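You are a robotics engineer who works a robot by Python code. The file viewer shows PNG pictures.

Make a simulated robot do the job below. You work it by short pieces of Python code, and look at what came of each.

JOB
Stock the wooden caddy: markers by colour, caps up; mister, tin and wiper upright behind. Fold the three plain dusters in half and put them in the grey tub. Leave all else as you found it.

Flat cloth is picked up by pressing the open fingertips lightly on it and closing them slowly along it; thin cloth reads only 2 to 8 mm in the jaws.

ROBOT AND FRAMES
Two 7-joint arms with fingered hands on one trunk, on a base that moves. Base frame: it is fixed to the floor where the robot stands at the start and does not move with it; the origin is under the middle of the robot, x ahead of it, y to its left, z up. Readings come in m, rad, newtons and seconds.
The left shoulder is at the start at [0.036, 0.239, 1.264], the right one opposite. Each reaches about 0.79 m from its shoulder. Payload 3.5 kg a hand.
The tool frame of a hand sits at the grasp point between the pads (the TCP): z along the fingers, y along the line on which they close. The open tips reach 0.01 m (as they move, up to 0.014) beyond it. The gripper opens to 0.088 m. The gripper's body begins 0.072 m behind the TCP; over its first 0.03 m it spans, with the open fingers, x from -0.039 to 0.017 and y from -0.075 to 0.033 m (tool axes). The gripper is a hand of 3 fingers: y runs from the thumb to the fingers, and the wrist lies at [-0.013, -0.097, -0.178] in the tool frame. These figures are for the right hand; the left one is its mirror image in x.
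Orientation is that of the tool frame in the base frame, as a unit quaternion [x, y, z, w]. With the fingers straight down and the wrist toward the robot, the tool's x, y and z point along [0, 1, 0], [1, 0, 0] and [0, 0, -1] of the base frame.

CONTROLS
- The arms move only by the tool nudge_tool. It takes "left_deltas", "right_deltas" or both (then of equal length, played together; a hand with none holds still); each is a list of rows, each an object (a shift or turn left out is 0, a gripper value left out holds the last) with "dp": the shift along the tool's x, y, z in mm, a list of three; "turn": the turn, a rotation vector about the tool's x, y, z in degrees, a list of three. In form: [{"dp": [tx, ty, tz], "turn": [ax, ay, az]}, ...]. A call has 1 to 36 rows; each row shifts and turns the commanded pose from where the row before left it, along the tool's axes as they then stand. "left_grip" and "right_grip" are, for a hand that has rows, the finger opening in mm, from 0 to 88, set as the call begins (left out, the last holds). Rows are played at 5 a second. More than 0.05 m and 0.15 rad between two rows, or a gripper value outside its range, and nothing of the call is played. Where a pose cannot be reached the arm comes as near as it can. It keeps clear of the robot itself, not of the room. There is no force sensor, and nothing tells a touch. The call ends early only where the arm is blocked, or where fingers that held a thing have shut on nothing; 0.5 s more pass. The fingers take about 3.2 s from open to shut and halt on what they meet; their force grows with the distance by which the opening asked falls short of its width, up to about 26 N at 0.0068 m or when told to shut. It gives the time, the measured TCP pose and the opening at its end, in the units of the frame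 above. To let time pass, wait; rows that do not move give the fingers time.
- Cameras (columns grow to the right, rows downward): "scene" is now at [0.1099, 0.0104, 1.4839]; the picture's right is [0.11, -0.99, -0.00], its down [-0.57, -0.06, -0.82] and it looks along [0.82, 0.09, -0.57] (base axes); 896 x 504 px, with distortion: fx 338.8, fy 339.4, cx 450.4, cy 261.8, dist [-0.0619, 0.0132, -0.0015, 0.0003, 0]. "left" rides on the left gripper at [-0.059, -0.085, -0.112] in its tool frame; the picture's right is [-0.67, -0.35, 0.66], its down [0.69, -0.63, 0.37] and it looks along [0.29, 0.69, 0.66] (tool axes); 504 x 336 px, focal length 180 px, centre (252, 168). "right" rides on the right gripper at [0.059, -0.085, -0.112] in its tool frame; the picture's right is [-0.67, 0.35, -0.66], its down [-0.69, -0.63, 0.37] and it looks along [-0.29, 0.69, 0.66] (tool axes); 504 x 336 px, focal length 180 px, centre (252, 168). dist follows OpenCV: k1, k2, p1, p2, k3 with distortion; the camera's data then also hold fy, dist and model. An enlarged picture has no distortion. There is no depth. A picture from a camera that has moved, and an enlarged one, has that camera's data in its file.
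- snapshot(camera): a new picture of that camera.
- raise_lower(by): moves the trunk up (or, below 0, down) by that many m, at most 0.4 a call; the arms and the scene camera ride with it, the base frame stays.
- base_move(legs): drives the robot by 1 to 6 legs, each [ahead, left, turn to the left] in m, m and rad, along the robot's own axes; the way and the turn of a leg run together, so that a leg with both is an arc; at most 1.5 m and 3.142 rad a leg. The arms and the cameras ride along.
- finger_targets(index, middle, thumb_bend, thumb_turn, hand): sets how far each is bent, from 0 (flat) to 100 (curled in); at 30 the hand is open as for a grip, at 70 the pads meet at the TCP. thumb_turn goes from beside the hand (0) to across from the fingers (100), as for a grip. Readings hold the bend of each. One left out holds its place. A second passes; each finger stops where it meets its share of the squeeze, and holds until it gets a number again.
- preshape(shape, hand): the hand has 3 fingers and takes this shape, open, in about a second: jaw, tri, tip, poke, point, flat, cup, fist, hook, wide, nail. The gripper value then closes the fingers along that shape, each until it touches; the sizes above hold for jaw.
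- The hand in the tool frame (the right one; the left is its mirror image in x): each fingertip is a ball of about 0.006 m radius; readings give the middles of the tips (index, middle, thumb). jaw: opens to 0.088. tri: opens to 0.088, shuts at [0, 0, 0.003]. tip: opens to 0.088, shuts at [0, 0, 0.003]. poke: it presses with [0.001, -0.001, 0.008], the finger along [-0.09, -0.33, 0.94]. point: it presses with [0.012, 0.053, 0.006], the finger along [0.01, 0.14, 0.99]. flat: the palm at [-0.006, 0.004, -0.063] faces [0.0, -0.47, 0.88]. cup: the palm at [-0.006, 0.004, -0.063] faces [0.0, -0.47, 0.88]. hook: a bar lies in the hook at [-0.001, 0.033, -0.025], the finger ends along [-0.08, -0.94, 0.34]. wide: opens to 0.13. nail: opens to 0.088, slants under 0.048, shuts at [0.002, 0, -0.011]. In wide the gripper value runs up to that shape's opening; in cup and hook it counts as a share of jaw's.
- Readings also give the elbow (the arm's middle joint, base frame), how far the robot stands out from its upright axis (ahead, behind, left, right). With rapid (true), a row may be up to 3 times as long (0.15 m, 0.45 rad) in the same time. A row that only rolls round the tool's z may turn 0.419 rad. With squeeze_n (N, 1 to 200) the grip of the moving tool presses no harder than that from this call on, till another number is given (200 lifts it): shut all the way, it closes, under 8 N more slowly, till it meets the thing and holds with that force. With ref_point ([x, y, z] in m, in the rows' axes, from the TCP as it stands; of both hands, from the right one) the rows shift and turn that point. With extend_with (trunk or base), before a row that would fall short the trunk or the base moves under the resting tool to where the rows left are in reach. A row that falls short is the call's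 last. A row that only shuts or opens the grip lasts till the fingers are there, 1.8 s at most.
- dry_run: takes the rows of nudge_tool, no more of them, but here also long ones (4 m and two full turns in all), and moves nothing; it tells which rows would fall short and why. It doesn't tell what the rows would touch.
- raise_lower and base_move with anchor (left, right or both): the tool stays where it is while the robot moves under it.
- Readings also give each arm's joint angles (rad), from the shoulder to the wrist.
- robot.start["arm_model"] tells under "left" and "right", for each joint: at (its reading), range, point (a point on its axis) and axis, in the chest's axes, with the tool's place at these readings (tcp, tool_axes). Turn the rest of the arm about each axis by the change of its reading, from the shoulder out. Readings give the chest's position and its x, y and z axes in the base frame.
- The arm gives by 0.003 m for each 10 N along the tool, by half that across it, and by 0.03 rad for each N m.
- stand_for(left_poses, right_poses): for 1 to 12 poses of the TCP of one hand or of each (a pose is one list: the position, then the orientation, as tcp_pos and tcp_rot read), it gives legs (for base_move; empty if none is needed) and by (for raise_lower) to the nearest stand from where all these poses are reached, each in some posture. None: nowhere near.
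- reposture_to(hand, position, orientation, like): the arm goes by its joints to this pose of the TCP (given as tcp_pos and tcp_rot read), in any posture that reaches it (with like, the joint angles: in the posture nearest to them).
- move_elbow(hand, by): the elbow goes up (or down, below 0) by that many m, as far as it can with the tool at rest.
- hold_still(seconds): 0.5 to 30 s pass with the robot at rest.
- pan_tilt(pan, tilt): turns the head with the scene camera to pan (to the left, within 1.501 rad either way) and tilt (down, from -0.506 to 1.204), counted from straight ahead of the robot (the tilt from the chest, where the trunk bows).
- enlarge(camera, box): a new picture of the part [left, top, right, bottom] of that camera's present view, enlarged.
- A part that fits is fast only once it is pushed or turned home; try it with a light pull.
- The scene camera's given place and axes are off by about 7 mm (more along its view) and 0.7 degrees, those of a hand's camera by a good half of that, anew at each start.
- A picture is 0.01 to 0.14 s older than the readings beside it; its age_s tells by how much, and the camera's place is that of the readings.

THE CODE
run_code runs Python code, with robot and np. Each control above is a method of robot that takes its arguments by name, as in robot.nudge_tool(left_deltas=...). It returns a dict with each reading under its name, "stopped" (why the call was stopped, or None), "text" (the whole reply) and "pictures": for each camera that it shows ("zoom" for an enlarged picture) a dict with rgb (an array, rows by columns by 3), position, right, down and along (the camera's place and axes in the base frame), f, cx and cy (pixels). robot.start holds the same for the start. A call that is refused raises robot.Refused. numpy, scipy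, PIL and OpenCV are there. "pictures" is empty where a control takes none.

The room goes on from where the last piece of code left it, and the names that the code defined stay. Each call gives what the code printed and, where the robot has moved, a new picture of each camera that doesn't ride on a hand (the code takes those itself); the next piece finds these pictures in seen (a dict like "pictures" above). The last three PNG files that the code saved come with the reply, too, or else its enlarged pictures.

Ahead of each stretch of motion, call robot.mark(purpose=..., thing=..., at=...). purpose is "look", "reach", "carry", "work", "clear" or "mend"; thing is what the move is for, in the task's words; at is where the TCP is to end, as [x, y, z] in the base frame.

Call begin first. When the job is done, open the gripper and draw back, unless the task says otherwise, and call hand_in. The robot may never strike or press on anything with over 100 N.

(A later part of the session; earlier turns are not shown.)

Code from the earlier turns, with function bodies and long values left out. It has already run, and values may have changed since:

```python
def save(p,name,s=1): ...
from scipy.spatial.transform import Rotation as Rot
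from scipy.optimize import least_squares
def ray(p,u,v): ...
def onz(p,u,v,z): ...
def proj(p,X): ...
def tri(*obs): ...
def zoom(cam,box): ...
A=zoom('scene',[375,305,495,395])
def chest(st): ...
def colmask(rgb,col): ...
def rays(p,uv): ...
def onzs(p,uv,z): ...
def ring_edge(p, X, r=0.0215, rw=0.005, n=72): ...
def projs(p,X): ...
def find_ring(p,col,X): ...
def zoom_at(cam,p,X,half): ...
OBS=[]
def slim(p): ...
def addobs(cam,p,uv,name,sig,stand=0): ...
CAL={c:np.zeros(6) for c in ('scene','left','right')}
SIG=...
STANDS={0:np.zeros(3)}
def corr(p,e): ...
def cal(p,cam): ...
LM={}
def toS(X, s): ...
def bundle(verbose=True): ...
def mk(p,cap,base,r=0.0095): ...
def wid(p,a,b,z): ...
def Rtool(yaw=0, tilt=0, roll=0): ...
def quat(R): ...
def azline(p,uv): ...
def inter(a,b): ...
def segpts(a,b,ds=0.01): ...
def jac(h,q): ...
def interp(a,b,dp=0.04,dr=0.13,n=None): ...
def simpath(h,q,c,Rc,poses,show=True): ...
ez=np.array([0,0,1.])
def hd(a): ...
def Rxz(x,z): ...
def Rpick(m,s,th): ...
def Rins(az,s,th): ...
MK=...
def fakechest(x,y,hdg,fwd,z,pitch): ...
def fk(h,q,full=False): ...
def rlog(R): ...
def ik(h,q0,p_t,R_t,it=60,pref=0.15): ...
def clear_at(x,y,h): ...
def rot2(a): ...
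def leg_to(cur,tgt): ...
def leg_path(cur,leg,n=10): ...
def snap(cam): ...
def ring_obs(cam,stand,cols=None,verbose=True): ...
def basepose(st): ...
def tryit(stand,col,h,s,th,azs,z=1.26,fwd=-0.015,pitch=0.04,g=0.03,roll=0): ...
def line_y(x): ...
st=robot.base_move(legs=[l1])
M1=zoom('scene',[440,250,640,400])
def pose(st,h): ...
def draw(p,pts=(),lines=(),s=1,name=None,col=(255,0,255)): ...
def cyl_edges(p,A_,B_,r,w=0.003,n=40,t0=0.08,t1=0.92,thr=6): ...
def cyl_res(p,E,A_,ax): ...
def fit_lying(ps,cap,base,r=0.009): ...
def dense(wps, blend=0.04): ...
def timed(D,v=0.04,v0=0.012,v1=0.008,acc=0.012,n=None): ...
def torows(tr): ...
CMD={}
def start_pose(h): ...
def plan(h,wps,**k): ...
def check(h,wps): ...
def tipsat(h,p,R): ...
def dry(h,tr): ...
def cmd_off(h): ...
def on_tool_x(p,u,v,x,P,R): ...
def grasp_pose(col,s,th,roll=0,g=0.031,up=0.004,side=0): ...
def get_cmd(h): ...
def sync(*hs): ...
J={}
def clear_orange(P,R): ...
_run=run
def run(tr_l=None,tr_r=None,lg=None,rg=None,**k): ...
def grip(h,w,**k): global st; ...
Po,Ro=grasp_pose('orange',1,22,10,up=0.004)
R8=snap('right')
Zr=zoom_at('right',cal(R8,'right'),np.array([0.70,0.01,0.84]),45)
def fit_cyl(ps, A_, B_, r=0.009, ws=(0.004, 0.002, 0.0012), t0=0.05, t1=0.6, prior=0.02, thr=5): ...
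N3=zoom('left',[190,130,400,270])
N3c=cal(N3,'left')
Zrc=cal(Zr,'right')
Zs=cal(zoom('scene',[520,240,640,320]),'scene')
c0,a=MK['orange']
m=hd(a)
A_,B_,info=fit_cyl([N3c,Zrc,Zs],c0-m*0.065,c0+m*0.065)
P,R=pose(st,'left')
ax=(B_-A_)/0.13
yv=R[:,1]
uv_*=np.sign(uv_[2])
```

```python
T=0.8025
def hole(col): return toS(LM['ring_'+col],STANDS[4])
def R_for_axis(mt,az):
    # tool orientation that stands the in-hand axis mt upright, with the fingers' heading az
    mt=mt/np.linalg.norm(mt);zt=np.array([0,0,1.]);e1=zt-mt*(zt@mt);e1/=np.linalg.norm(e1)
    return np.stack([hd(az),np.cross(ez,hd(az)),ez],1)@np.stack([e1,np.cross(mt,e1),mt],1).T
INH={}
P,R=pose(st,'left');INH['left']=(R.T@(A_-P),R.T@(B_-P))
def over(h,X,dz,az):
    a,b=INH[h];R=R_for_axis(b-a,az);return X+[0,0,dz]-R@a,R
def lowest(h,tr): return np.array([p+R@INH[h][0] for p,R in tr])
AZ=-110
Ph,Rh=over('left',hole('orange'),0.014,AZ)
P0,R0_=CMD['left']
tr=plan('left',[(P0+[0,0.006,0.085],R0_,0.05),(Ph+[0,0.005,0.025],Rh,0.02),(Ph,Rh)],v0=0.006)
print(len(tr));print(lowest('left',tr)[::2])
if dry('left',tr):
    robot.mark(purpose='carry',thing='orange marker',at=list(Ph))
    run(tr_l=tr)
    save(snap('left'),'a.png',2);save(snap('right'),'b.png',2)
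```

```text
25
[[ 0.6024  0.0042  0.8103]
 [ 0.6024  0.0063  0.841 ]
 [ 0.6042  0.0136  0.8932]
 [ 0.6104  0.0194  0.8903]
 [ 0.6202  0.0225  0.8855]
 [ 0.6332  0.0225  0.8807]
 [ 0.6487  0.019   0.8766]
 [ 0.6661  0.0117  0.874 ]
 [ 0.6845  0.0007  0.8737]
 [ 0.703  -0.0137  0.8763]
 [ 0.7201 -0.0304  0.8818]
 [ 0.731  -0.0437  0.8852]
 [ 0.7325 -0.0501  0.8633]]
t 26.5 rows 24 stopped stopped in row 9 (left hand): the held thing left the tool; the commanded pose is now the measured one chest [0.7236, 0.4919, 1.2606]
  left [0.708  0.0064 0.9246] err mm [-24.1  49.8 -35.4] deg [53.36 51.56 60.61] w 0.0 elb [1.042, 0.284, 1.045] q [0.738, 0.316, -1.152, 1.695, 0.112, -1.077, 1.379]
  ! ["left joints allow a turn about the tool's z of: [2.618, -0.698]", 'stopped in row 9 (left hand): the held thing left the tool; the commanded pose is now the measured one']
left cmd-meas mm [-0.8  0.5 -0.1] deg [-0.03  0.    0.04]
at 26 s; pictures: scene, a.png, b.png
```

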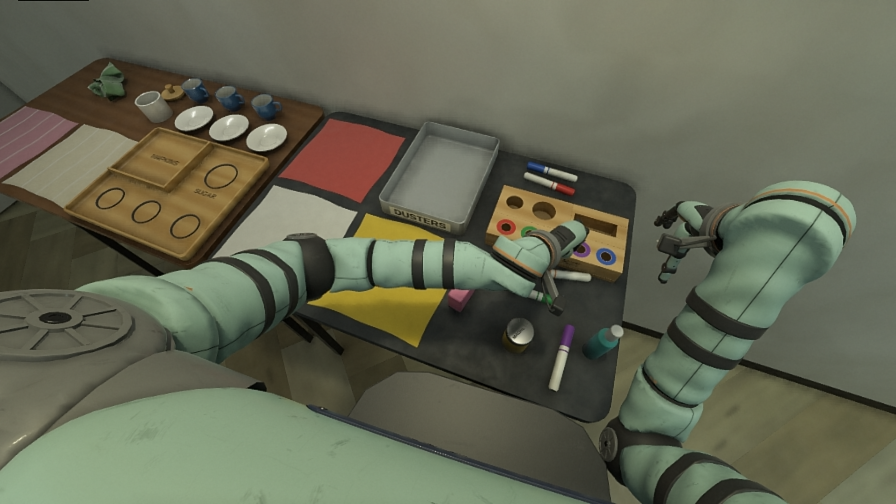

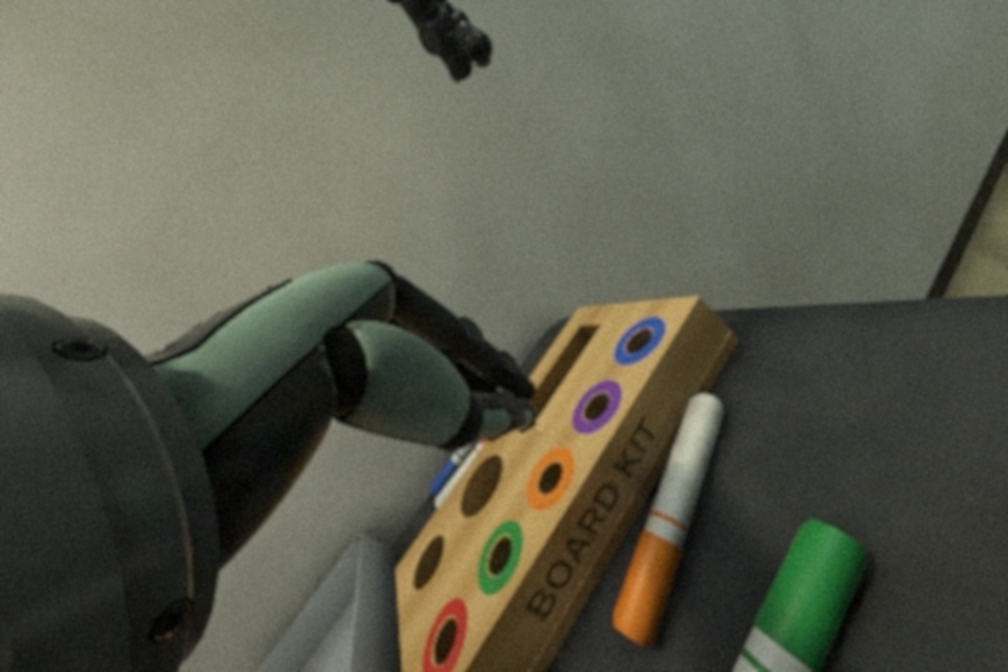

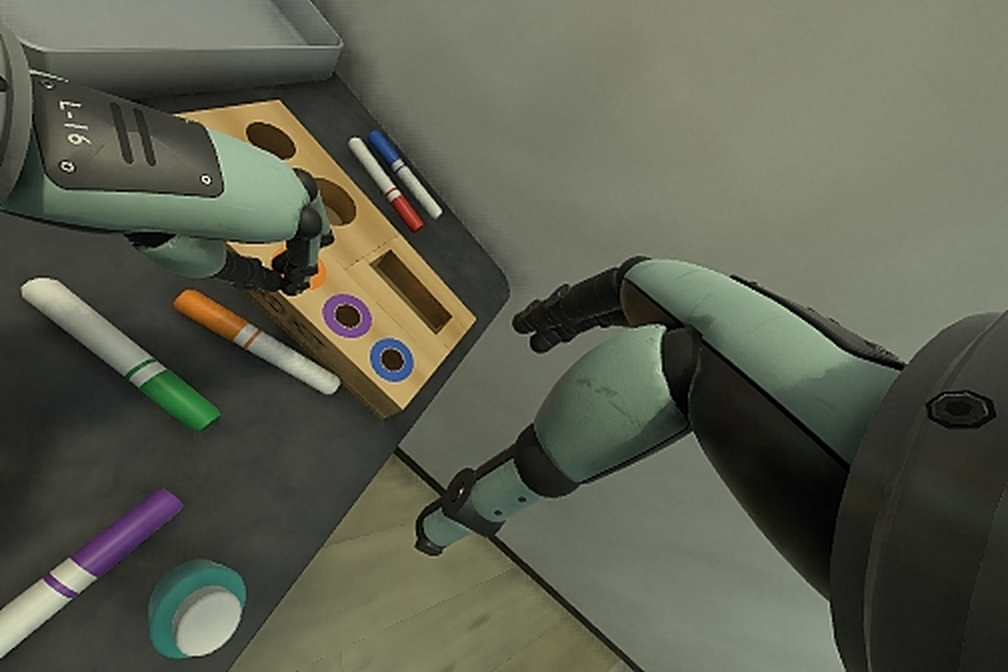

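```python
L9=ring_obs('left',4);R9=ring_obs('right',4);S9=ring_obs('scene',4)
bundle(False);print(CAL,STANDS[4],LM['ring_orange'],LM['cNL_bot'])
L9c,R9c=cal(L9,'left'),cal(R9,'right')
cap=onz(R9c,182/2,298/2,T+0.009);base=onz(R9c,337/2,386/2,T+0.009);print(cap,base)
Zl=cal(zoom('left',[250,170,490,336]),'left');Zr=cal(zoom('right',[0,110,195,240]),'right');Zs=cal(zoom('scene',[520,240,640,320]),'scene')
A_,B_,info=fit_cyl([Zl,Zr,Zs],base,cap,ws=(0.005,0.003,0.0012),t1=0.9);print('orange',A_,B_,info)
c0,a=MK['green'];m=hd(a);print('green',fit_cyl([Zl,Zr,cal(M1,'scene')],c0-m*0.065,c0+m*0.065,t1=0.9))
c0,a=MK['purple'];m=hd(a);Zr2=cal(zoom('right',[0,220,174,336]),'right');print('purple',fit_cyl([Zr2,cal(M1,'scene'),cal(A,'scene')][:2],c0-m*0.065,c0+m*0.065,t1=0.9))
draw(Zl,[],[(A_,B_)],2,'a.png');draw(Zr,[],[(A_,B_)],2,'b.png');
```

```text
left [('red', array([ 0.1, -0.1]), np.int64(48)), ('green', array([-0.2,  0.6]), np.int64(72)), ('orange', array([-0. ,  1.2]), np.int64(72)), ('purple', array([0.5, 1.8]), np.int64(72)), ('blue', array([1.1, 2.6]), np.int64(72))]
right [('purple', array([ 0.2, -1. ]), np.int64(72)), ('blue', array([ 0.1, -0.9]), np.int64(72))]
scene [('red', array([ 0.1, -1. ]), np.int64(68)), ('purple', array([ 0.3, -1.1]), np.int64(41)), ('blue', array([ 0.2, -1. ]), np.int64(72))]
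{'scene': array([-0.0023,  0.0045,  0.0029, -0.0014,  0.0143,  0.0038]), 'left': array([ 0.0015, -0.0002, -0.0015,  0.0032,  0.0046,  0.0006]), 'right': array([-0.0017,  0.0016,  0.0029, -0.0007,  0.0024,  0.0002])} [-0.0005  0.0015  0.0029] [ 0.7332 -0.0528  0.8481] [ 0.5869 -0.0385  0.803 ]
[0.7594 0.017  0.8115] [ 0.6374 -0.0242  0.8115]
orange [ 0.6375 -0.0244  0.8072] [0.7593 0.0174 0.8123] [(80, 0.35), (80, 0.19), (63, 0.34)]
green (array([0.8007, 0.071 , 0.8098]), array([0.6712, 0.0601, 0.811 ]), [(23, 0.22), (80, 0.14), (80, 0.18)])
purple (array([0.6418, 0.2312, 0.8114]), array([0.6463, 0.1013, 0.8131]), [(44, 0.18), (80, 0.2)])
at 26 s; pictures: a.png, b.png
```

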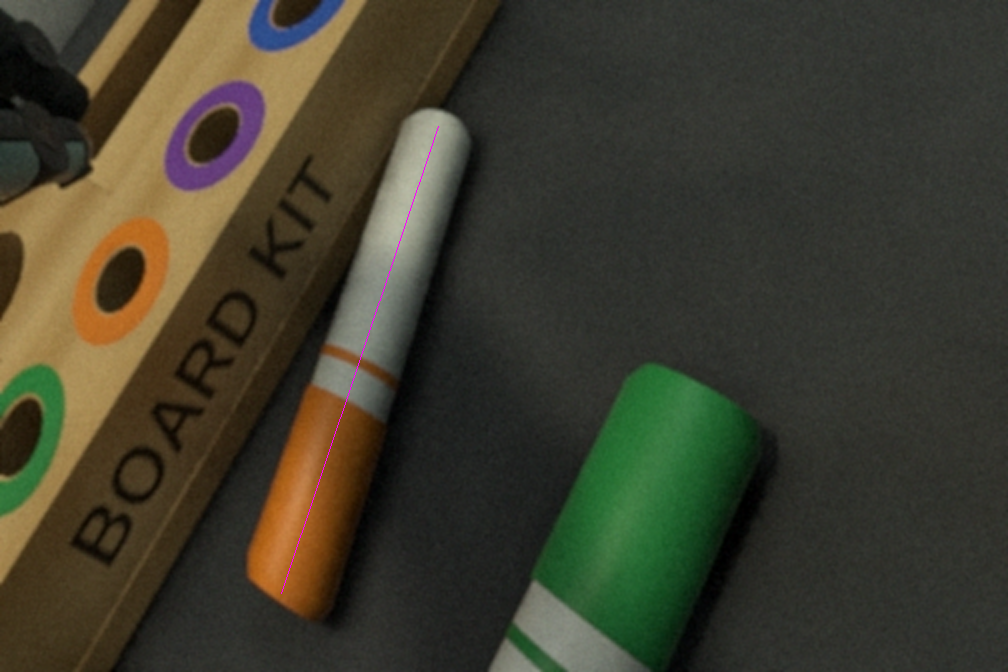

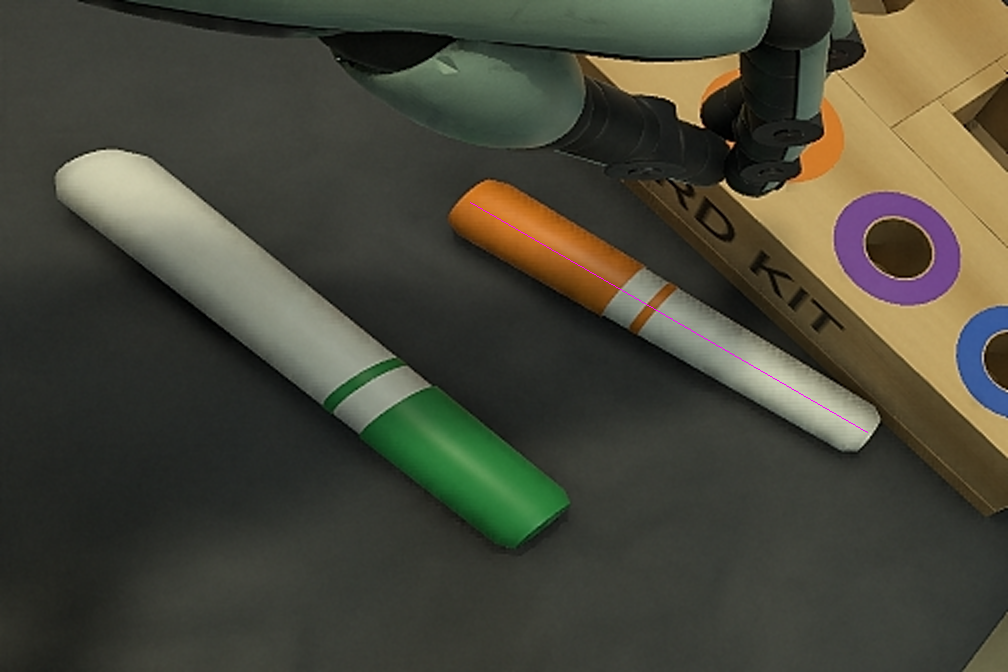

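```python
from scipy.sparse import lil_matrix
def bundle2(ssig=(0.001,0.001,0.001),ztop=None,verbose=True):
    O=[o for o in OBS if o[3] not in('fan','wb','cab','sheet')]
    names=sorted({o[3] for o in O});sts=sorted({o[5] for o in O}-{0});cams=list(CAL)
    keyf=lambda o:(o[0],)+tuple(np.round(o[1]['position'],3))+tuple(np.round(o[1]['along'],2))
    gs=sorted({keyf(o) for o in O});gi=np.array([gs.index(keyf(o)) for o in O]);ci=np.array([cams.index(o[0]) for o in O]);li=np.array([names.index(o[3]) for o in O]);si=np.array([([0]+sts).index(o[5]) for o in O])
    Pp=np.array([o[1]['position'] for o in O]);Rm=np.array([np.stack([o[1]['right'],o[1]['down'],o[1]['along']],1) for o in O])
    xy=np.array([(Rm[i].T@rays(o[1],o[2])[0]) for i,o in enumerate(O)]);xy=xy[:,:2]/xy[:,2:];sg=np.array([o[4]/o[1]['f'] for o in O])
    nL,nS,nG=len(names),len(sts),len(gs);top=np.array([n.startswith('ring_') or n.endswith('_top') for n in names]);fl=np.array([n.startswith('f_') for n in names])
    x0=np.concatenate([CAL[c] for c in cams]+[LM[n] for n in names]+[STANDS.get(s,np.zeros(3)) for s in sts]+[np.zeros(6*nG)])
    def un(x): return x[:18].reshape(3,6),x[18:18+3*nL].reshape(-1,3),np.vstack([np.zeros(3),x[18+3*nL:18+3*nL+3*nS].reshape(-1,3)]),x[18+3*nL+3*nS:].reshape(-1,6)
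    gsig=np.array([[0.0003]*3+[0.0005]*3 if g[0]=='scene' else [0.0005]*3+[0.0015]*3 for g in gs]);csig=np.array([SIG[c] for c in cams])
    def res(x):
        C,L,S,G=un(x);e=C[ci]+G[gi];X=L[li].copy();s=S[si];d=X[:,:2]-[0.8,0]
        X[:,0]+=-s[:,2]*d[:,1]+s[:,0];X[:,1]+=s[:,2]*d[:,0]+s[:,1]
        Y=np.einsum('nji,nj->ni',Rm,X-Pp)-e[:,:3];Y=Rot.from_rotvec(-e[:,3:]).apply(Y)
        z=L[top,2]
        return np.concatenate([((Y[:,:2]/Y[:,2:]-xy)/sg[:,None]).ravel(),(C/csig).ravel(),(z-(ztop or z.mean()))/0.0001,L[fl,2]/0.001,(S[1:]/ssig).ravel(),(G/gsig).ravel()])
    f=least_squares(res,x0,x_scale=0.01,loss='soft_l1',f_scale=2);C,L,S,G=un(f.x)
    sd=np.sqrt(np.diag(np.linalg.inv(f.jac.T@f.jac)));k=names.index('ring_orange')
    if verbose: print('cost %.1f'%f.cost,'orange',L[k],'sd',(sd[18+3*k:21+3*k]*1000).round(1),'stand',S[-1]*1000,'\n',np.c_[C[:,:3]*1000,np.degrees(C[:,3:])].round(2))
    CAL.update({c:C[i] for i,c in enumerate(cams)});LM.update({n:L[i] for i,n in enumerate(names)});STANDS.update({s:S[i+1] for i,s in enumerate(sts)})
    return f
bundle2((0.02,0.02,0.02));bundle2((0.0003,)*3);bundle2((0.0003,)*3,0.845);print(LM['cNL_bot'])
```

```text
cost 23.3 orange [ 0.7328 -0.0527  0.8481] sd [1.3 1.3 1.5] stand [0.1617 0.9052 0.0494] 
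 [[-2.92  2.11  3.29 -0.26  0.86  0.24]
 [ 1.01 -0.21 -1.07  0.1   0.35 -0.08]
 [-1.63  1.27  3.36 -0.04  0.09 -0.07]]
cost 25.3 orange [ 0.7333 -0.0521  0.848 ] sd [0.4 0.4 1. ] stand [ 0.2066 -0.0113  0.0233] 
 [[-3.66  1.88  2.59 -0.24  0.86  0.25]
 [ 0.62  0.1  -0.97  0.11  0.28 -0.07]
 [-1.71  0.87  3.21 -0.03  0.08 -0.05]]
cost 29.5 orange [ 0.7335 -0.052   0.845 ] sd [0.4 0.4 0.1] stand [ 0.0292 -0.1516  0.0214] 
 [[-3.54  3.07  4.15 -0.29  0.83  0.21]
 [ 2.22  1.52  0.36  0.08  0.25 -0.13]
 [-3.02  2.05  4.93 -0.01  0.02 -0.08]]
[ 0.5867 -0.0377  0.8003]
at 26 s; pictures: none, as the robot has not moved
```

```python
bundle2((0.0003,)*3,0.8468);T=0.8015
def recal(p,cam): # fresh zoom helper keeps raw pictures
    return cal(p,cam)
Zl=cal(zoom('left',[250,170,490,336]),'left');Zr=cal(zoom('right',[0,110,195,240]),'right');Zs=cal(zoom('scene',[520,240,640,320]),'scene')
capE=onz(Zr,470/2,203/2,T+0.009);baseE=onz(Zr,867/2,432/2,T+0.009)
r=fit_lying([Zl,Zr,Zs],capE,baseE);print(r,capE,baseE)
capEnd=tri((Zl,279/2,590/2),(Zr,468/2,201/2))[0];bandC=tri((Zl,351/2,404/2),(Zr,622/2,290/2))[0];print(capEnd,bandC)
MK['orange']=(r[0],r[1])
E0=toS(LM['cNL_top'],STANDS[4]);E1_=toS(LM['cFL_top'],STANDS[4]);en=np.cross(ez,(E1_-E0)/np.linalg.norm(E1_-E0));print(E0,E1_,(r[0]-hd(r[1])*0.065-E0)@en)
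def clear_orange(P,R):
    out=[]
    for t in[(-0.014,0.029,-0.0294),(0.003,0.0345,-0.032),(0.018,0.0345,-0.032),(-0.012,0.025,-0.01),(0.01,0.027,-0.012)]:
        X=P+R@np.array(t)-E0;a,b=X@en,X[2];out.append((np.hypot(a,b) if b>0 else a)-0.007)
    return (np.array(out)*1000).round(1),(((P+np.array([[-0.0045,0.019,0.004],[0.0096,0.019,0.003],[0,-0.0205,0.002]])@R.T)[:,2]-T-0.006)*1000).round(1)
for g in(0.04,0.046):
  for roll in(10,13): print(g,roll,clear_orange(*grasp_pose('orange',1,6,roll,g=g,up=0.0025)))
Po,Ro=grasp_pose('orange',1,6,12,g=0.044,up=0.0025)
c,Rc=chest(st);Rh=Rins(-110,1,6)
simpath('left',st['left_joint angles'],c,Rc,[(Po+[0,0.005,0.04],Ro),(Po,Ro),(Po+[0,0,0.08],Ro),(hole('orange')+[0,0,0.13],Rh),(hole('orange')+[0,0,0.07],Rh)]);
```

```text
cost 26.0 orange [ 0.7334 -0.0521  0.8468] sd [0.4 0.4 0.1] stand [ 0.1345 -0.0656  0.0227] 
 [[-3.61  2.33  3.19 -0.26  0.85  0.23]
 [ 1.25  0.65 -0.46  0.1   0.27 -0.1 ]
 [-2.22  1.33  3.88 -0.02  0.05 -0.06]]
(array([ 0.6989, -0.0032,  0.8099]), np.float64(17.637162635618356), np.float64(0.009050718041309136), np.float64(0.0002062584318644825), np.float64(0.1279929508178676)) [0.7596 0.0173 0.8105] [ 0.638  -0.0227  0.8105]
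[0.7588 0.0186 0.8148] [0.7179 0.003  0.8089]
[ 0.5857 -0.0371  0.8468] [ 0.8744 -0.0116  0.8468] 0.009601595693540799
0.04 10 (array([1. , 0.2, 2.6, 1.4, 4.2]), array([ 5.3,  4.8, -0.1]))
0.04 13 (array([3.1, 2.7, 4.8, 2.3, 5.2]), array([ 6.3,  5.8, -1.1]))
0.046 10 (array([2.3, 1.4, 3.9, 2.7, 5.5]), array([ 5.3,  4.8, -0.1]))
0.046 13 (array([4.4, 3.8, 6.1, 3.6, 6.5]), array([ 6.3,  5.8, -1.1]))
  q [ 0.51 -0.02 -0.91  1.42  0.04 -1.55  1.75] err 0.000 marg 0.39 elb [0.95 0.34 1.  ] wr [0.73 0.15 1.  ]
  q [ 0.54 -0.02 -0.96  1.26 -0.02 -1.41  1.82] err 0.000 marg 0.38 elb [0.95 0.33 1.  ] wr [0.73 0.15 0.96]
  q [ 0.53 -0.03 -0.85  1.52  0.11 -1.66  1.7 ] err 0.000 marg 0.37 elb [0.95 0.33 1.  ] wr [0.73 0.15 1.04]
  q [ 1.33  0.51 -1.91  1.43 -1.3  -0.73  1.66] err 0.000 marg 0.42 elb [1.07 0.2  1.2 ] wr [0.88 0.08 1.01]
  q [ 1.22  0.39 -1.95  1.21 -1.42 -0.82  1.8 ] err 0.000 marg 0.62 elb [1.04 0.21 1.15] wr [0.88 0.08 0.95]
at 26 s; pictures: 235_zoom.png, 236_zoom.png, 237_zoom.png
```

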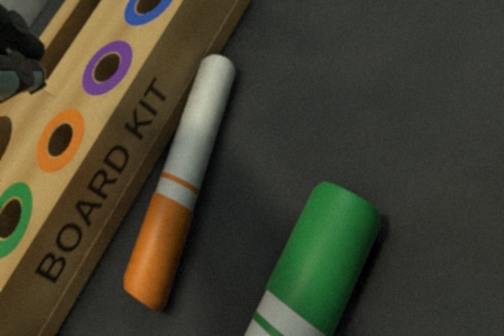

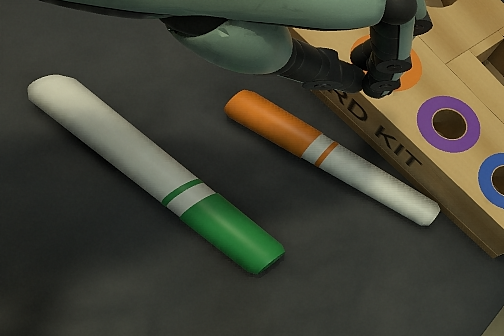

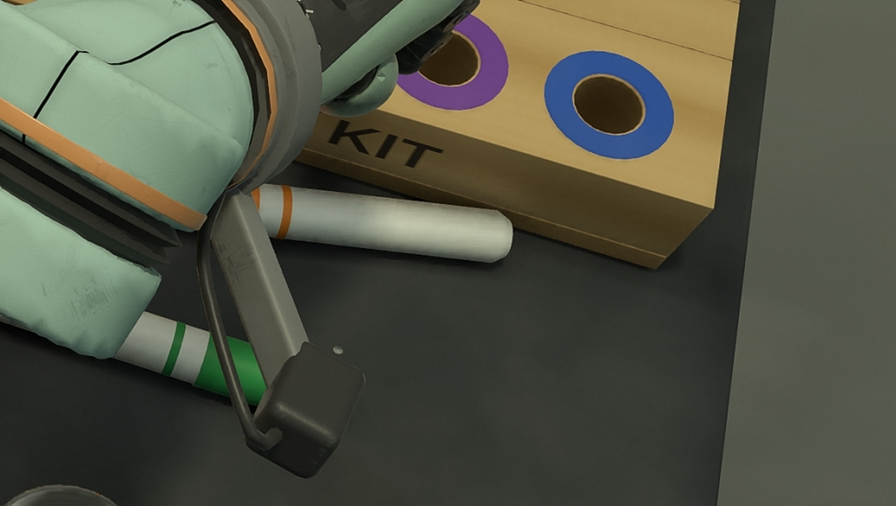

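```python
Po,Ro=grasp_pose('orange',1,6,12,g=0.045,up=0.002)
robot.mark(purpose='mend',thing='orange marker',at=list(Po))
tr=plan('left',[(Po+[-0.002,0.006,0.05],Ro,0.025),(Po,Ro)],v1=0.003,acc=0.008)
print(len(tr),np.array([p for p,R in tr[-6:]]))
if dry('left',tr):
    run(tr_l=tr,lg=27);print(st['left_fingertips'],st['left_bend'],tipsat('left',*pose(st,'left')))
    Zr=cal(zoom('right',[50,110,200,210]),'right');save(Zr,'a.png',2)
```

```text
13 [[0.7354 0.0155 0.8708]
 [0.7389 0.0158 0.8586]
 [0.7406 0.0141 0.84  ]
 [0.7412 0.0124 0.8261]
 [0.7415 0.0113 0.817 ]
 [0.7417 0.0108 0.8125]]
t 29.3 rows 12 stopped None chest [0.7228, 0.4947, 1.2609]
  left [0.7416 0.0126 0.8149] err mm [-0.1  1.8  2.4] deg [-0.86 -0.39  0.21] w 0.0259 elb [0.949, 0.333, 1.0] q [0.527, -0.014, -0.963, 1.281, -0.033, -1.426, 1.824]
  ! ["left joints allow a turn about the tool's z of: [2.618, -0.175]"]
[[-0.0048, 0.0192, 0.0033], [0.0092, 0.0195, 0.0039], [-0.0003, -0.0205, 0.0033]] [59.0, 58.0, 59.0, 100.0] [[ 0.7427 -0.0074  0.8165]
 [ 0.7561 -0.0038  0.8146]
 [ 0.7351  0.0307  0.8071]]
at 29 s; pictures: scene, a.png
```

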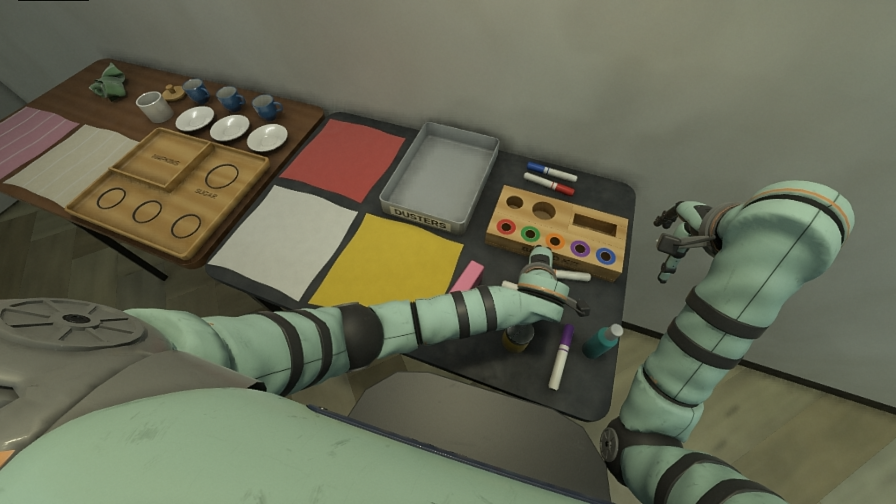

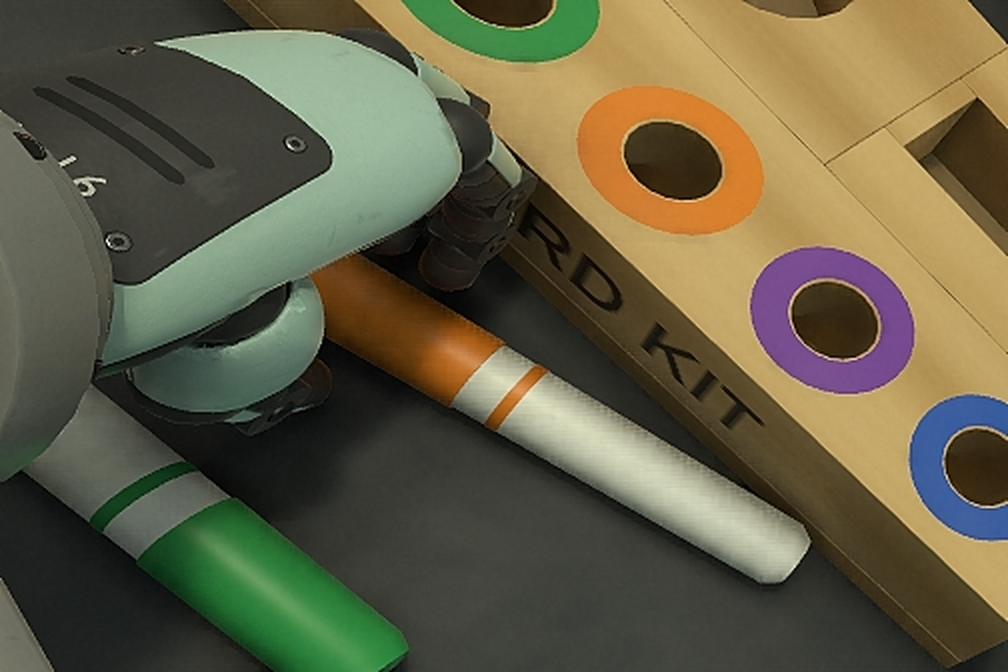

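```python
P,R=pose(st,'left');print(clear_orange(P,R))
N3=cal(zoom('left',[170,120,320,240]),'left');
Zr2=cal(zoom('right',[85,110,175,190]),'right')
e=[(E0,E1_)]
draw(N3,list(tipsat('left',P,R)),e,2,'a.png');draw(Zr2,list(tipsat('left',P,R))+[P+R@np.array([0.01,0.0345,-0.032])],e,2,'b.png');
N4=cal(zoom('left',[190,130,400,270]),'left')
c0,a=MK['orange'];m=hd(a)
A_,B_,info=fit_cyl([N4,Zr,cal(zoom('scene',[520,240,640,320]),'scene')],c0-m*0.065,c0+m*0.065);print(A_,B_,info)
ax=(B_-A_)/0.13;yv=R[:,1];uv_=np.cross(yv,ax);uv_*=np.sign(uv_[2])
for t in tipsat('left',P,R): d=t-A_;print('along %.1f  y %.1f  up %.1f  dist %.1f'%(d@ax*1000,d@yv*1000,d@uv_*1000,1000*np.linalg.norm(np.cross(d,ax))))
```

```text
(array([6.3, 6. , 8.1, 5. , 8. ]), array([8.2, 7.8, 0.9]))
[ 0.637  -0.0229  0.8099] [0.7608 0.0168 0.8097] [(61, 0.06), (80, 0.12), (77, 0.13)]
along 105.3  y 18.6  up 2.7  dist 18.8
along 119.2  y 18.9  up 0.7  dist 18.9
along 109.8  y -21.1  up 2.2  dist 21.3
at 29 s; pictures: a.png, b.png
```

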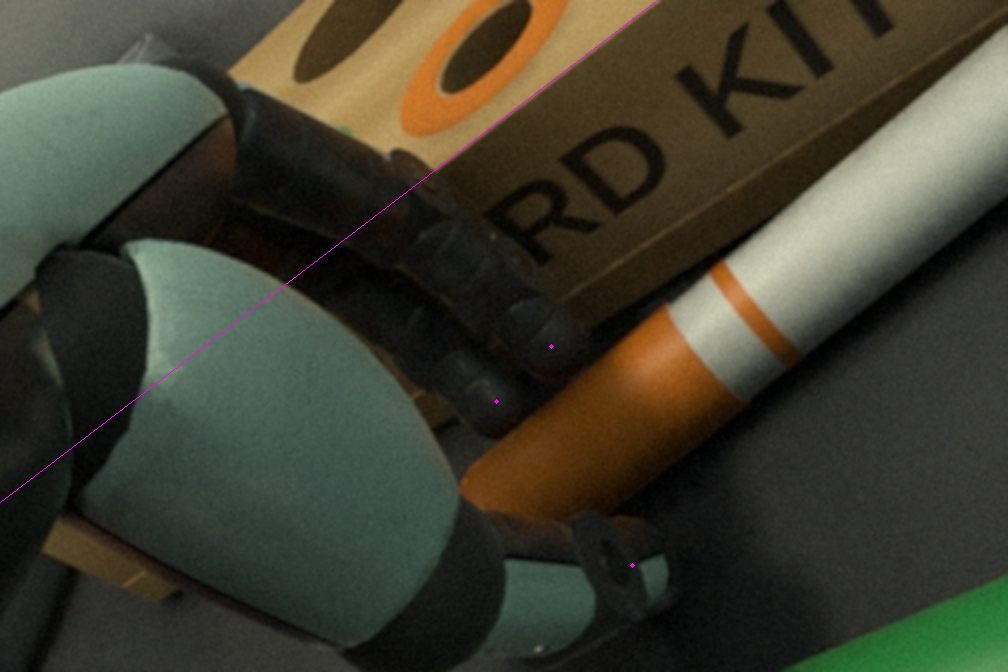

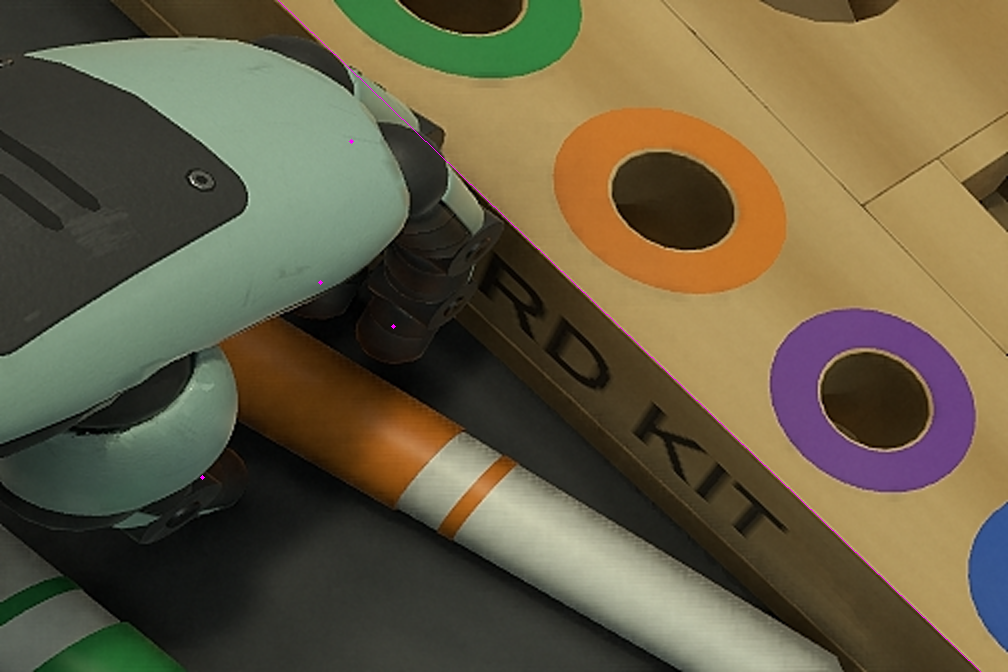

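```python
T=0.8008
def grip_report(h,ps,A0,B0,**k):
    A_,B_,info=fit_cyl(ps,A0,B0,**k);P,R=pose(st,h);print('axis',A_,B_,info)
    ax=(B_-A_)/np.linalg.norm(B_-A_);yv=R[:,1];uv_=np.cross(yv,ax);uv_*=-np.sign(uv_@R[:,2])
    for t in tipsat(h,P,R): d=t-A_;print('  along %.1f  y %.1f  up %.1f  dist %.1f'%(d@ax*1000,d@yv*1000,d@uv_*1000,1000*np.linalg.norm(np.cross(d,ax))))
    INH[h]=(R.T@(A_-P),R.T@(B_-P));print('  in hand',INH[h]);return A_,B_
grip('left',0,squeeze_n=10)
ps=[cal(zoom('left',[190,130,400,270]),'left'),cal(zoom('right',[50,110,200,210]),'right'),cal(zoom('scene',[520,240,640,320]),'scene')]
A_,B_=grip_report('left',ps,A_,B_)
```

```text
grip left t 30.8 stopped None w 0.0109 tips [[-0.0049, 0.012, 0.0029], [0.0084, 0.0124, 0.0046], [0.0001, -0.0141, 0.003]] off [-0.4  0.9  0.9]
axis [ 0.6369 -0.0226  0.8096] [0.76   0.0194 0.8096] [(61, 0.08), (80, 0.09), (77, 0.12)]
  along 104.4  y 11.5  up 1.1  dist 13.9
  along 117.5  y 11.9  up -2.0  dist 14.7
  along 110.0  y -14.6  up 0.5  dist 12.1
  in hand (array([-0.1089,  0.0005,  0.0155]), array([ 0.0203, -0.0025,  0.0013]))
at 31 s; pictures: scene, 247_zoom.png, 248_zoom.png, 249_zoom.png
```

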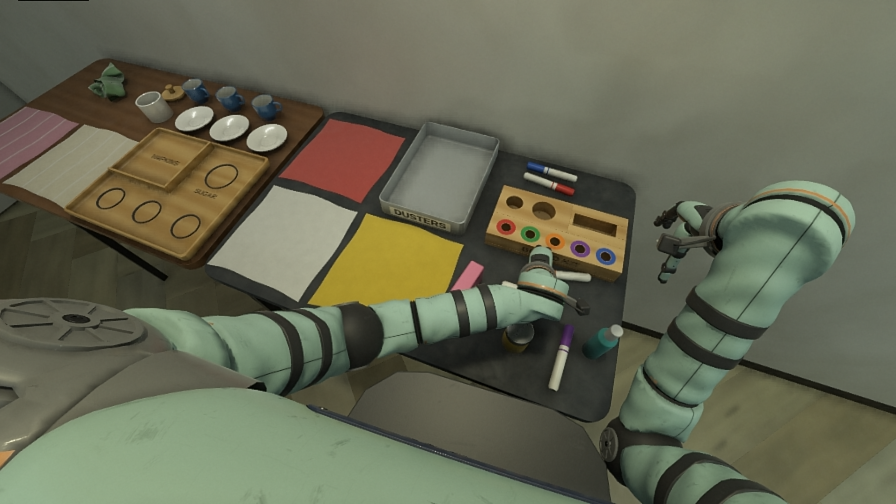

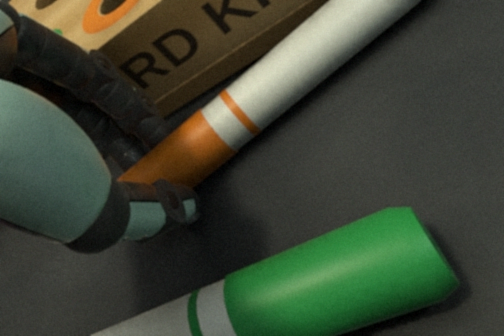

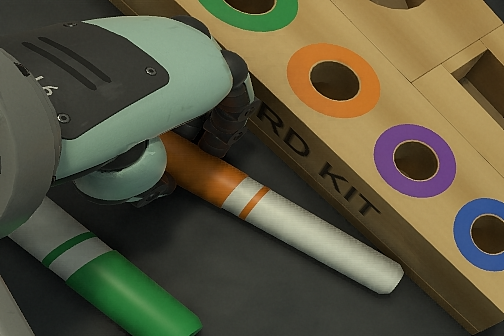

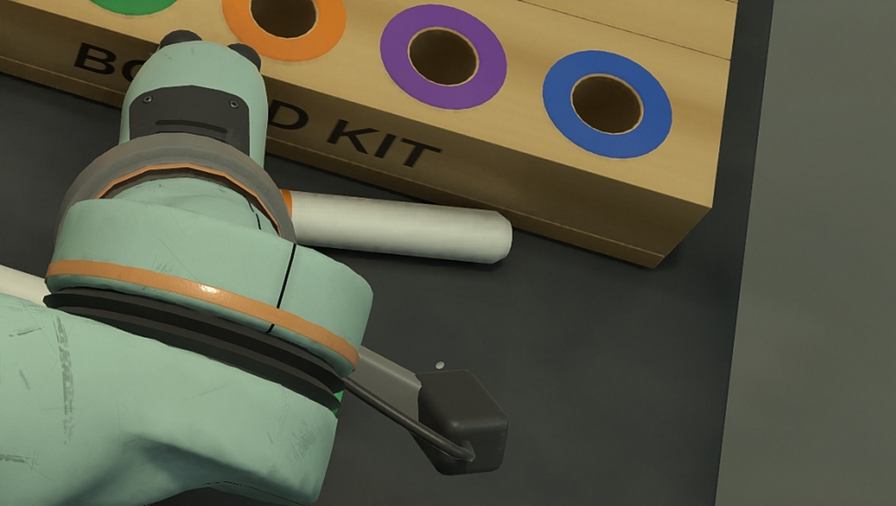

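```python
bundle2((0.0003,)*3,T+0.0455,False)
P0,R0_=CMD['left'];Pl=P0+[0,0.012,0.075]
robot.mark(purpose='carry',thing='orange marker',at=list(hole('orange')+[0,0,0.125]))
run(tr_l=plan('left',[(P0+[0,0.006,0.02],R0_,0.015),(Pl,R0_)],v0=0.005,v1=0.012,acc=0.008));print(st['left_fingertips'])
def held_views(h,cams=('left','right','scene'),t=0.35,size=0.06):
    P,R=pose(st,h);a,b=P+R@INH[h][0],P+R@INH[h][1];X=a+(b-a)*t;ps=[]
    for cam in cams:
        p0=cal(snap(cam),cam);d=(X-p0['position'])@p0['along'];H,W=p0['rgb'].shape[:2]
        if d<0.03: continue
        u,v=proj(p0,X)
        if not(0<u<W and 0<v<H): continue
        ps.append(cal(zoom_at(cam,p0,X,min(max(size/d*p0['f'],H/12+1),H/2-1)),cam))
    return ps,a,b
ps,a,b=held_views('left');grip_report('left',ps,a,b);
```

```text
t 32.5 rows 6 stopped None chest [0.7229, 0.4923, 1.2608]
  left [0.742  0.0225 0.8874] err mm [ 0.3 -0.3 -0.1] deg [-0.    0.06 -0.1 ] w 0.0106 elb [0.948, 0.342, 0.995] q [0.483, -0.023, -0.864, 1.562, 0.084, -1.676, 1.703]
  ! ["left joints allow a turn about the tool's z of: [1.571, -0.175]"]
[[-0.0049, 0.012, 0.0029], [0.0084, 0.0124, 0.0046], [0.0001, -0.0141, 0.003]]
axis [ 0.6377 -0.012   0.8849] [0.7607 0.0301 0.8831] [(80, 0.1), (80, 0.1), (59, 0.1)]
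  along 104.4  y 11.1  up 1.3  dist 13.8
  along 117.4  y 11.5  up -1.7  dist 14.6
  along 110.0  y -15.0  up 0.7  dist 12.2
  in hand (array([-0.109 ,  0.0009,  0.0143]), array([ 0.0204, -0.0024,  0.0017]))
at 32 s; pictures: scene, 253_zoom.png, 255_zoom.png, 257_zoom.png
```

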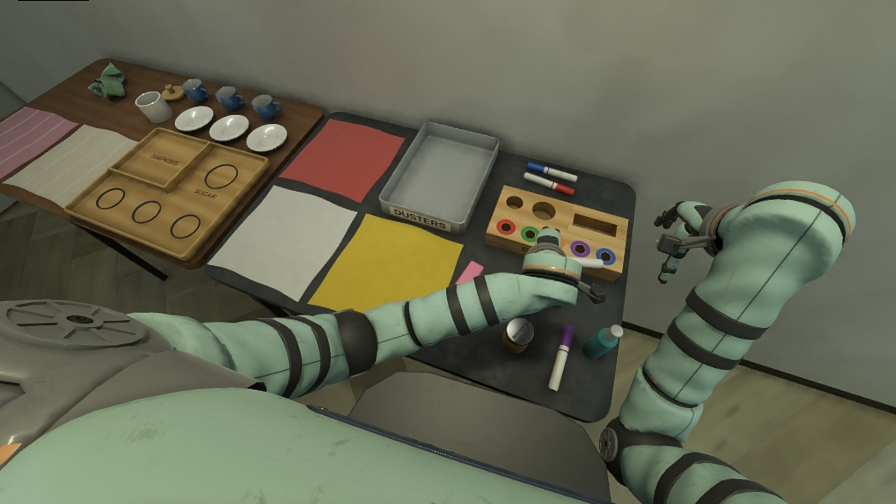

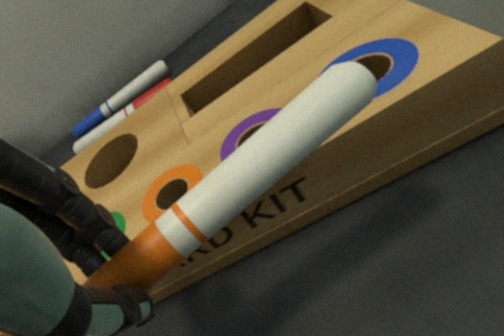

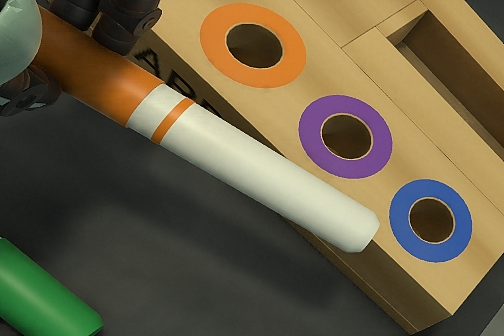

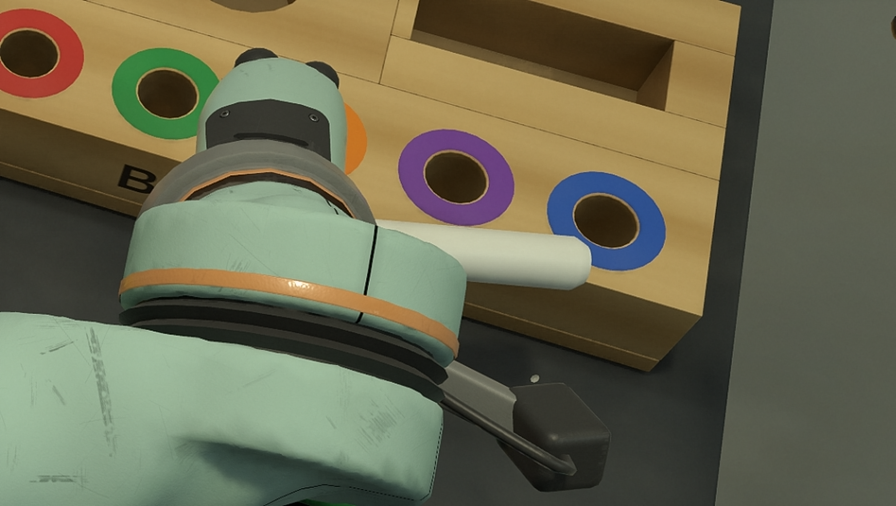

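```python
AZ=-110
Ph,Rh=over('left',hole('orange'),0.012,AZ)
tr=plan('left',[(Ph+[0,0.004,0.025],Rh,0.03),(Ph,Rh)],v1=0.006)
lw=lowest('left',tr);print(len(tr),lw[:,2].min(),lw[-5:])
if dry('left',tr):
    run(tr_l=tr);print(st['left_fingertips'])
    ps,a,b=held_views('left',t=0.2);A_,B_=grip_report('left',ps,a,b)
    for p in ps:
        r=ring_edge(p,hole('orange'));print('ring',None if r is None else ((r[0]-hole('orange'))*1000,r[1:]))
    print('tip-hole',(A_-hole('orange'))*1000,'axis',(B_-A_)/0.13)
```

```text
24 0.858306545455036 [[ 0.723  -0.0347  0.8762]
 [ 0.7285 -0.0414  0.8795]
 [ 0.7325 -0.0474  0.8782]
 [ 0.7335 -0.051   0.8656]
 [ 0.7335 -0.0522  0.8583]]
t 37.4 rows 23 stopped None chest [0.7236, 0.4916, 1.2611]
  left [ 0.7341 -0.0486  0.9676] err mm [ 1.1 -0.6 -0.6] deg [ 0.35  0.13 -0.03] w 0.0102 elb [1.068, 0.199, 1.193] q [1.316, 0.508, -1.909, 1.44, -1.3, -0.731, 1.613]
  ! ["left joints allow a turn about the tool's z of: [1.222, -1.745]"]
[[-0.0061, 0.0123, 0.0034], [0.0084, 0.0124, 0.0046], [0.0001, -0.0141, 0.003]]
axis [ 0.7347 -0.0534  0.8577] [ 0.7323 -0.0543  0.9878] [(78, 0.34), (63, 0.22), (39, 0.43)]
  along 103.4  y 12.2  up 2.9  dist 13.1
  along 117.7  y 12.3  up 0.4  dist 13.0
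  along 109.8  y -14.2  up 2.7  dist 13.8
  in hand (array([-0.1089,  0.0001,  0.0156]), array([ 0.0207, -0.0007,  0.0039]))
ring (array([ 0.2959, -0.0043,  0.    ]), (np.float64(0.021924235495948356), np.int64(34), np.float64(0.000817413424519838)))
ring (array([-0.5653, -0.5215,  0.    ]), (np.float64(0.021605846844580674), np.int64(43), np.float64(0.000731514176209036)))
ring (array([-0.2872, -0.2784,  0.    ]), (np.float64(0.022494876391405415), np.int64(40), np.float64(0.00023436884323100189)))
tip-hole [ 1.1355 -1.2947 11.4113] axis [-0.0185 -0.0065  1.0004]
at 37 s; pictures: scene, 262_zoom.png, 264_zoom.png, 266_zoom.png
```

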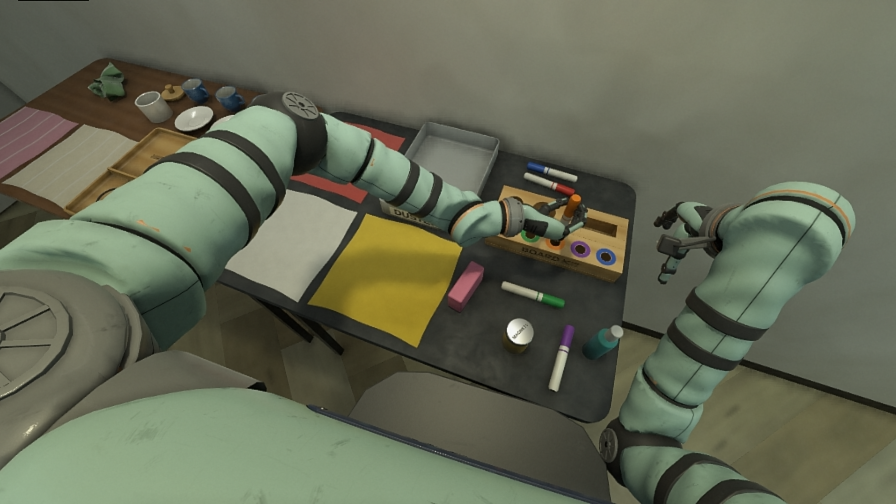

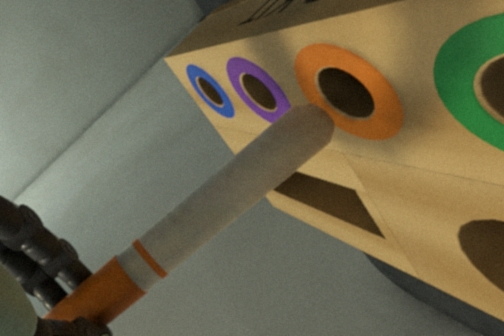

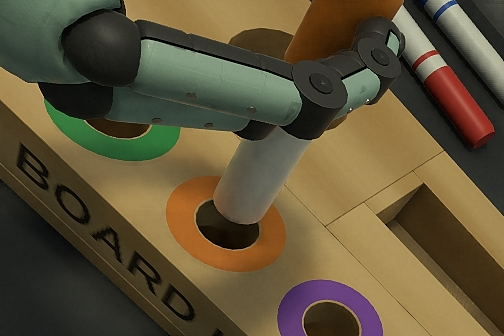

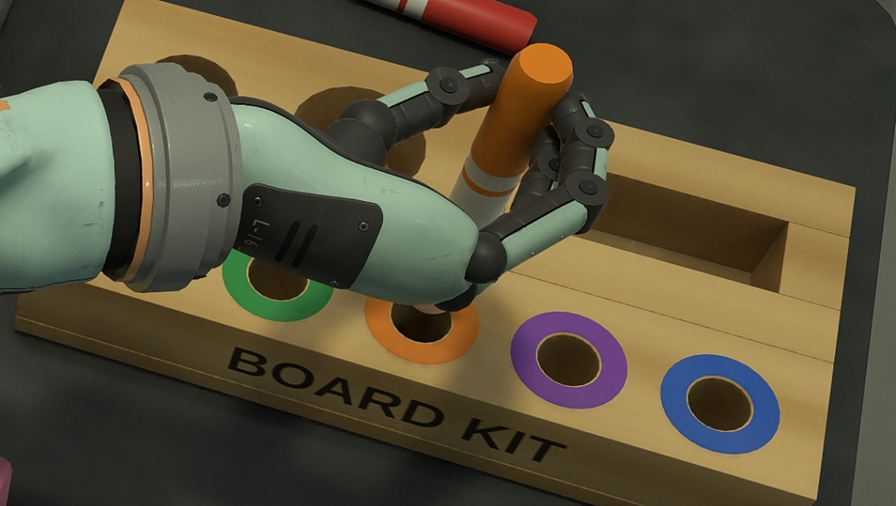

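```python
def insert(h,A_,X,depth=0.034):
    P0,R0_=CMD[h];d=X-A_;d[2]=0
    dz=(X[2]-depth)-A_[2]
    return plan(h,[(P0+d+[0,0,max(dz,X[2]+0.004-A_[2])],R0_,0.003),(P0+d+[0,0,dz],R0_)],v=0.011,v0=0.004,v1=0.005)
tr=insert('left',A_,hole('orange')+[0,-0.0003,0]);print(len(tr))
run(tr_l=tr);print(st['left_fingertips'])
ps,a,b=held_views('left',t=0.4);A_,B_=grip_report('left',ps,a,b,t0=0.32,t1=0.7)
```

```text
6
t 38.7 rows 5 stopped None chest [0.7235, 0.4916, 1.2611]
  left [ 0.7321 -0.047   0.9224] err mm [ 0.2  0.1 -0.3] deg [ 0.09 -0.06 -0.05] w 0.0102 elb [1.05, 0.205, 1.158] q [1.227, 0.421, -1.929, 1.281, -1.395, -0.785, 1.702]
  ! ["left joints allow a turn about the tool's z of: [1.396, -1.222]"]
[[-0.0061, 0.0123, 0.0034], [0.0084, 0.0124, 0.0046], [0.0001, -0.0141, 0.003]]
axis [ 0.7313 -0.0538  0.8124] [ 0.7322 -0.0501  0.9427] [(80, 0.37), (48, 0.25), (62, 0.22)]
  along 103.4  y 11.0  up 0.9  dist 13.4
  along 117.6  y 11.1  up -2.2  dist 13.9
  along 110.2  y -15.4  up 0.5  dist 12.9
  in hand (array([-0.1088,  0.0013,  0.0176]), array([ 0.0204, -0.0016,  0.0008]))
at 39 s; pictures: scene, 270_zoom.png, 272_zoom.png, 274_zoom.png
```

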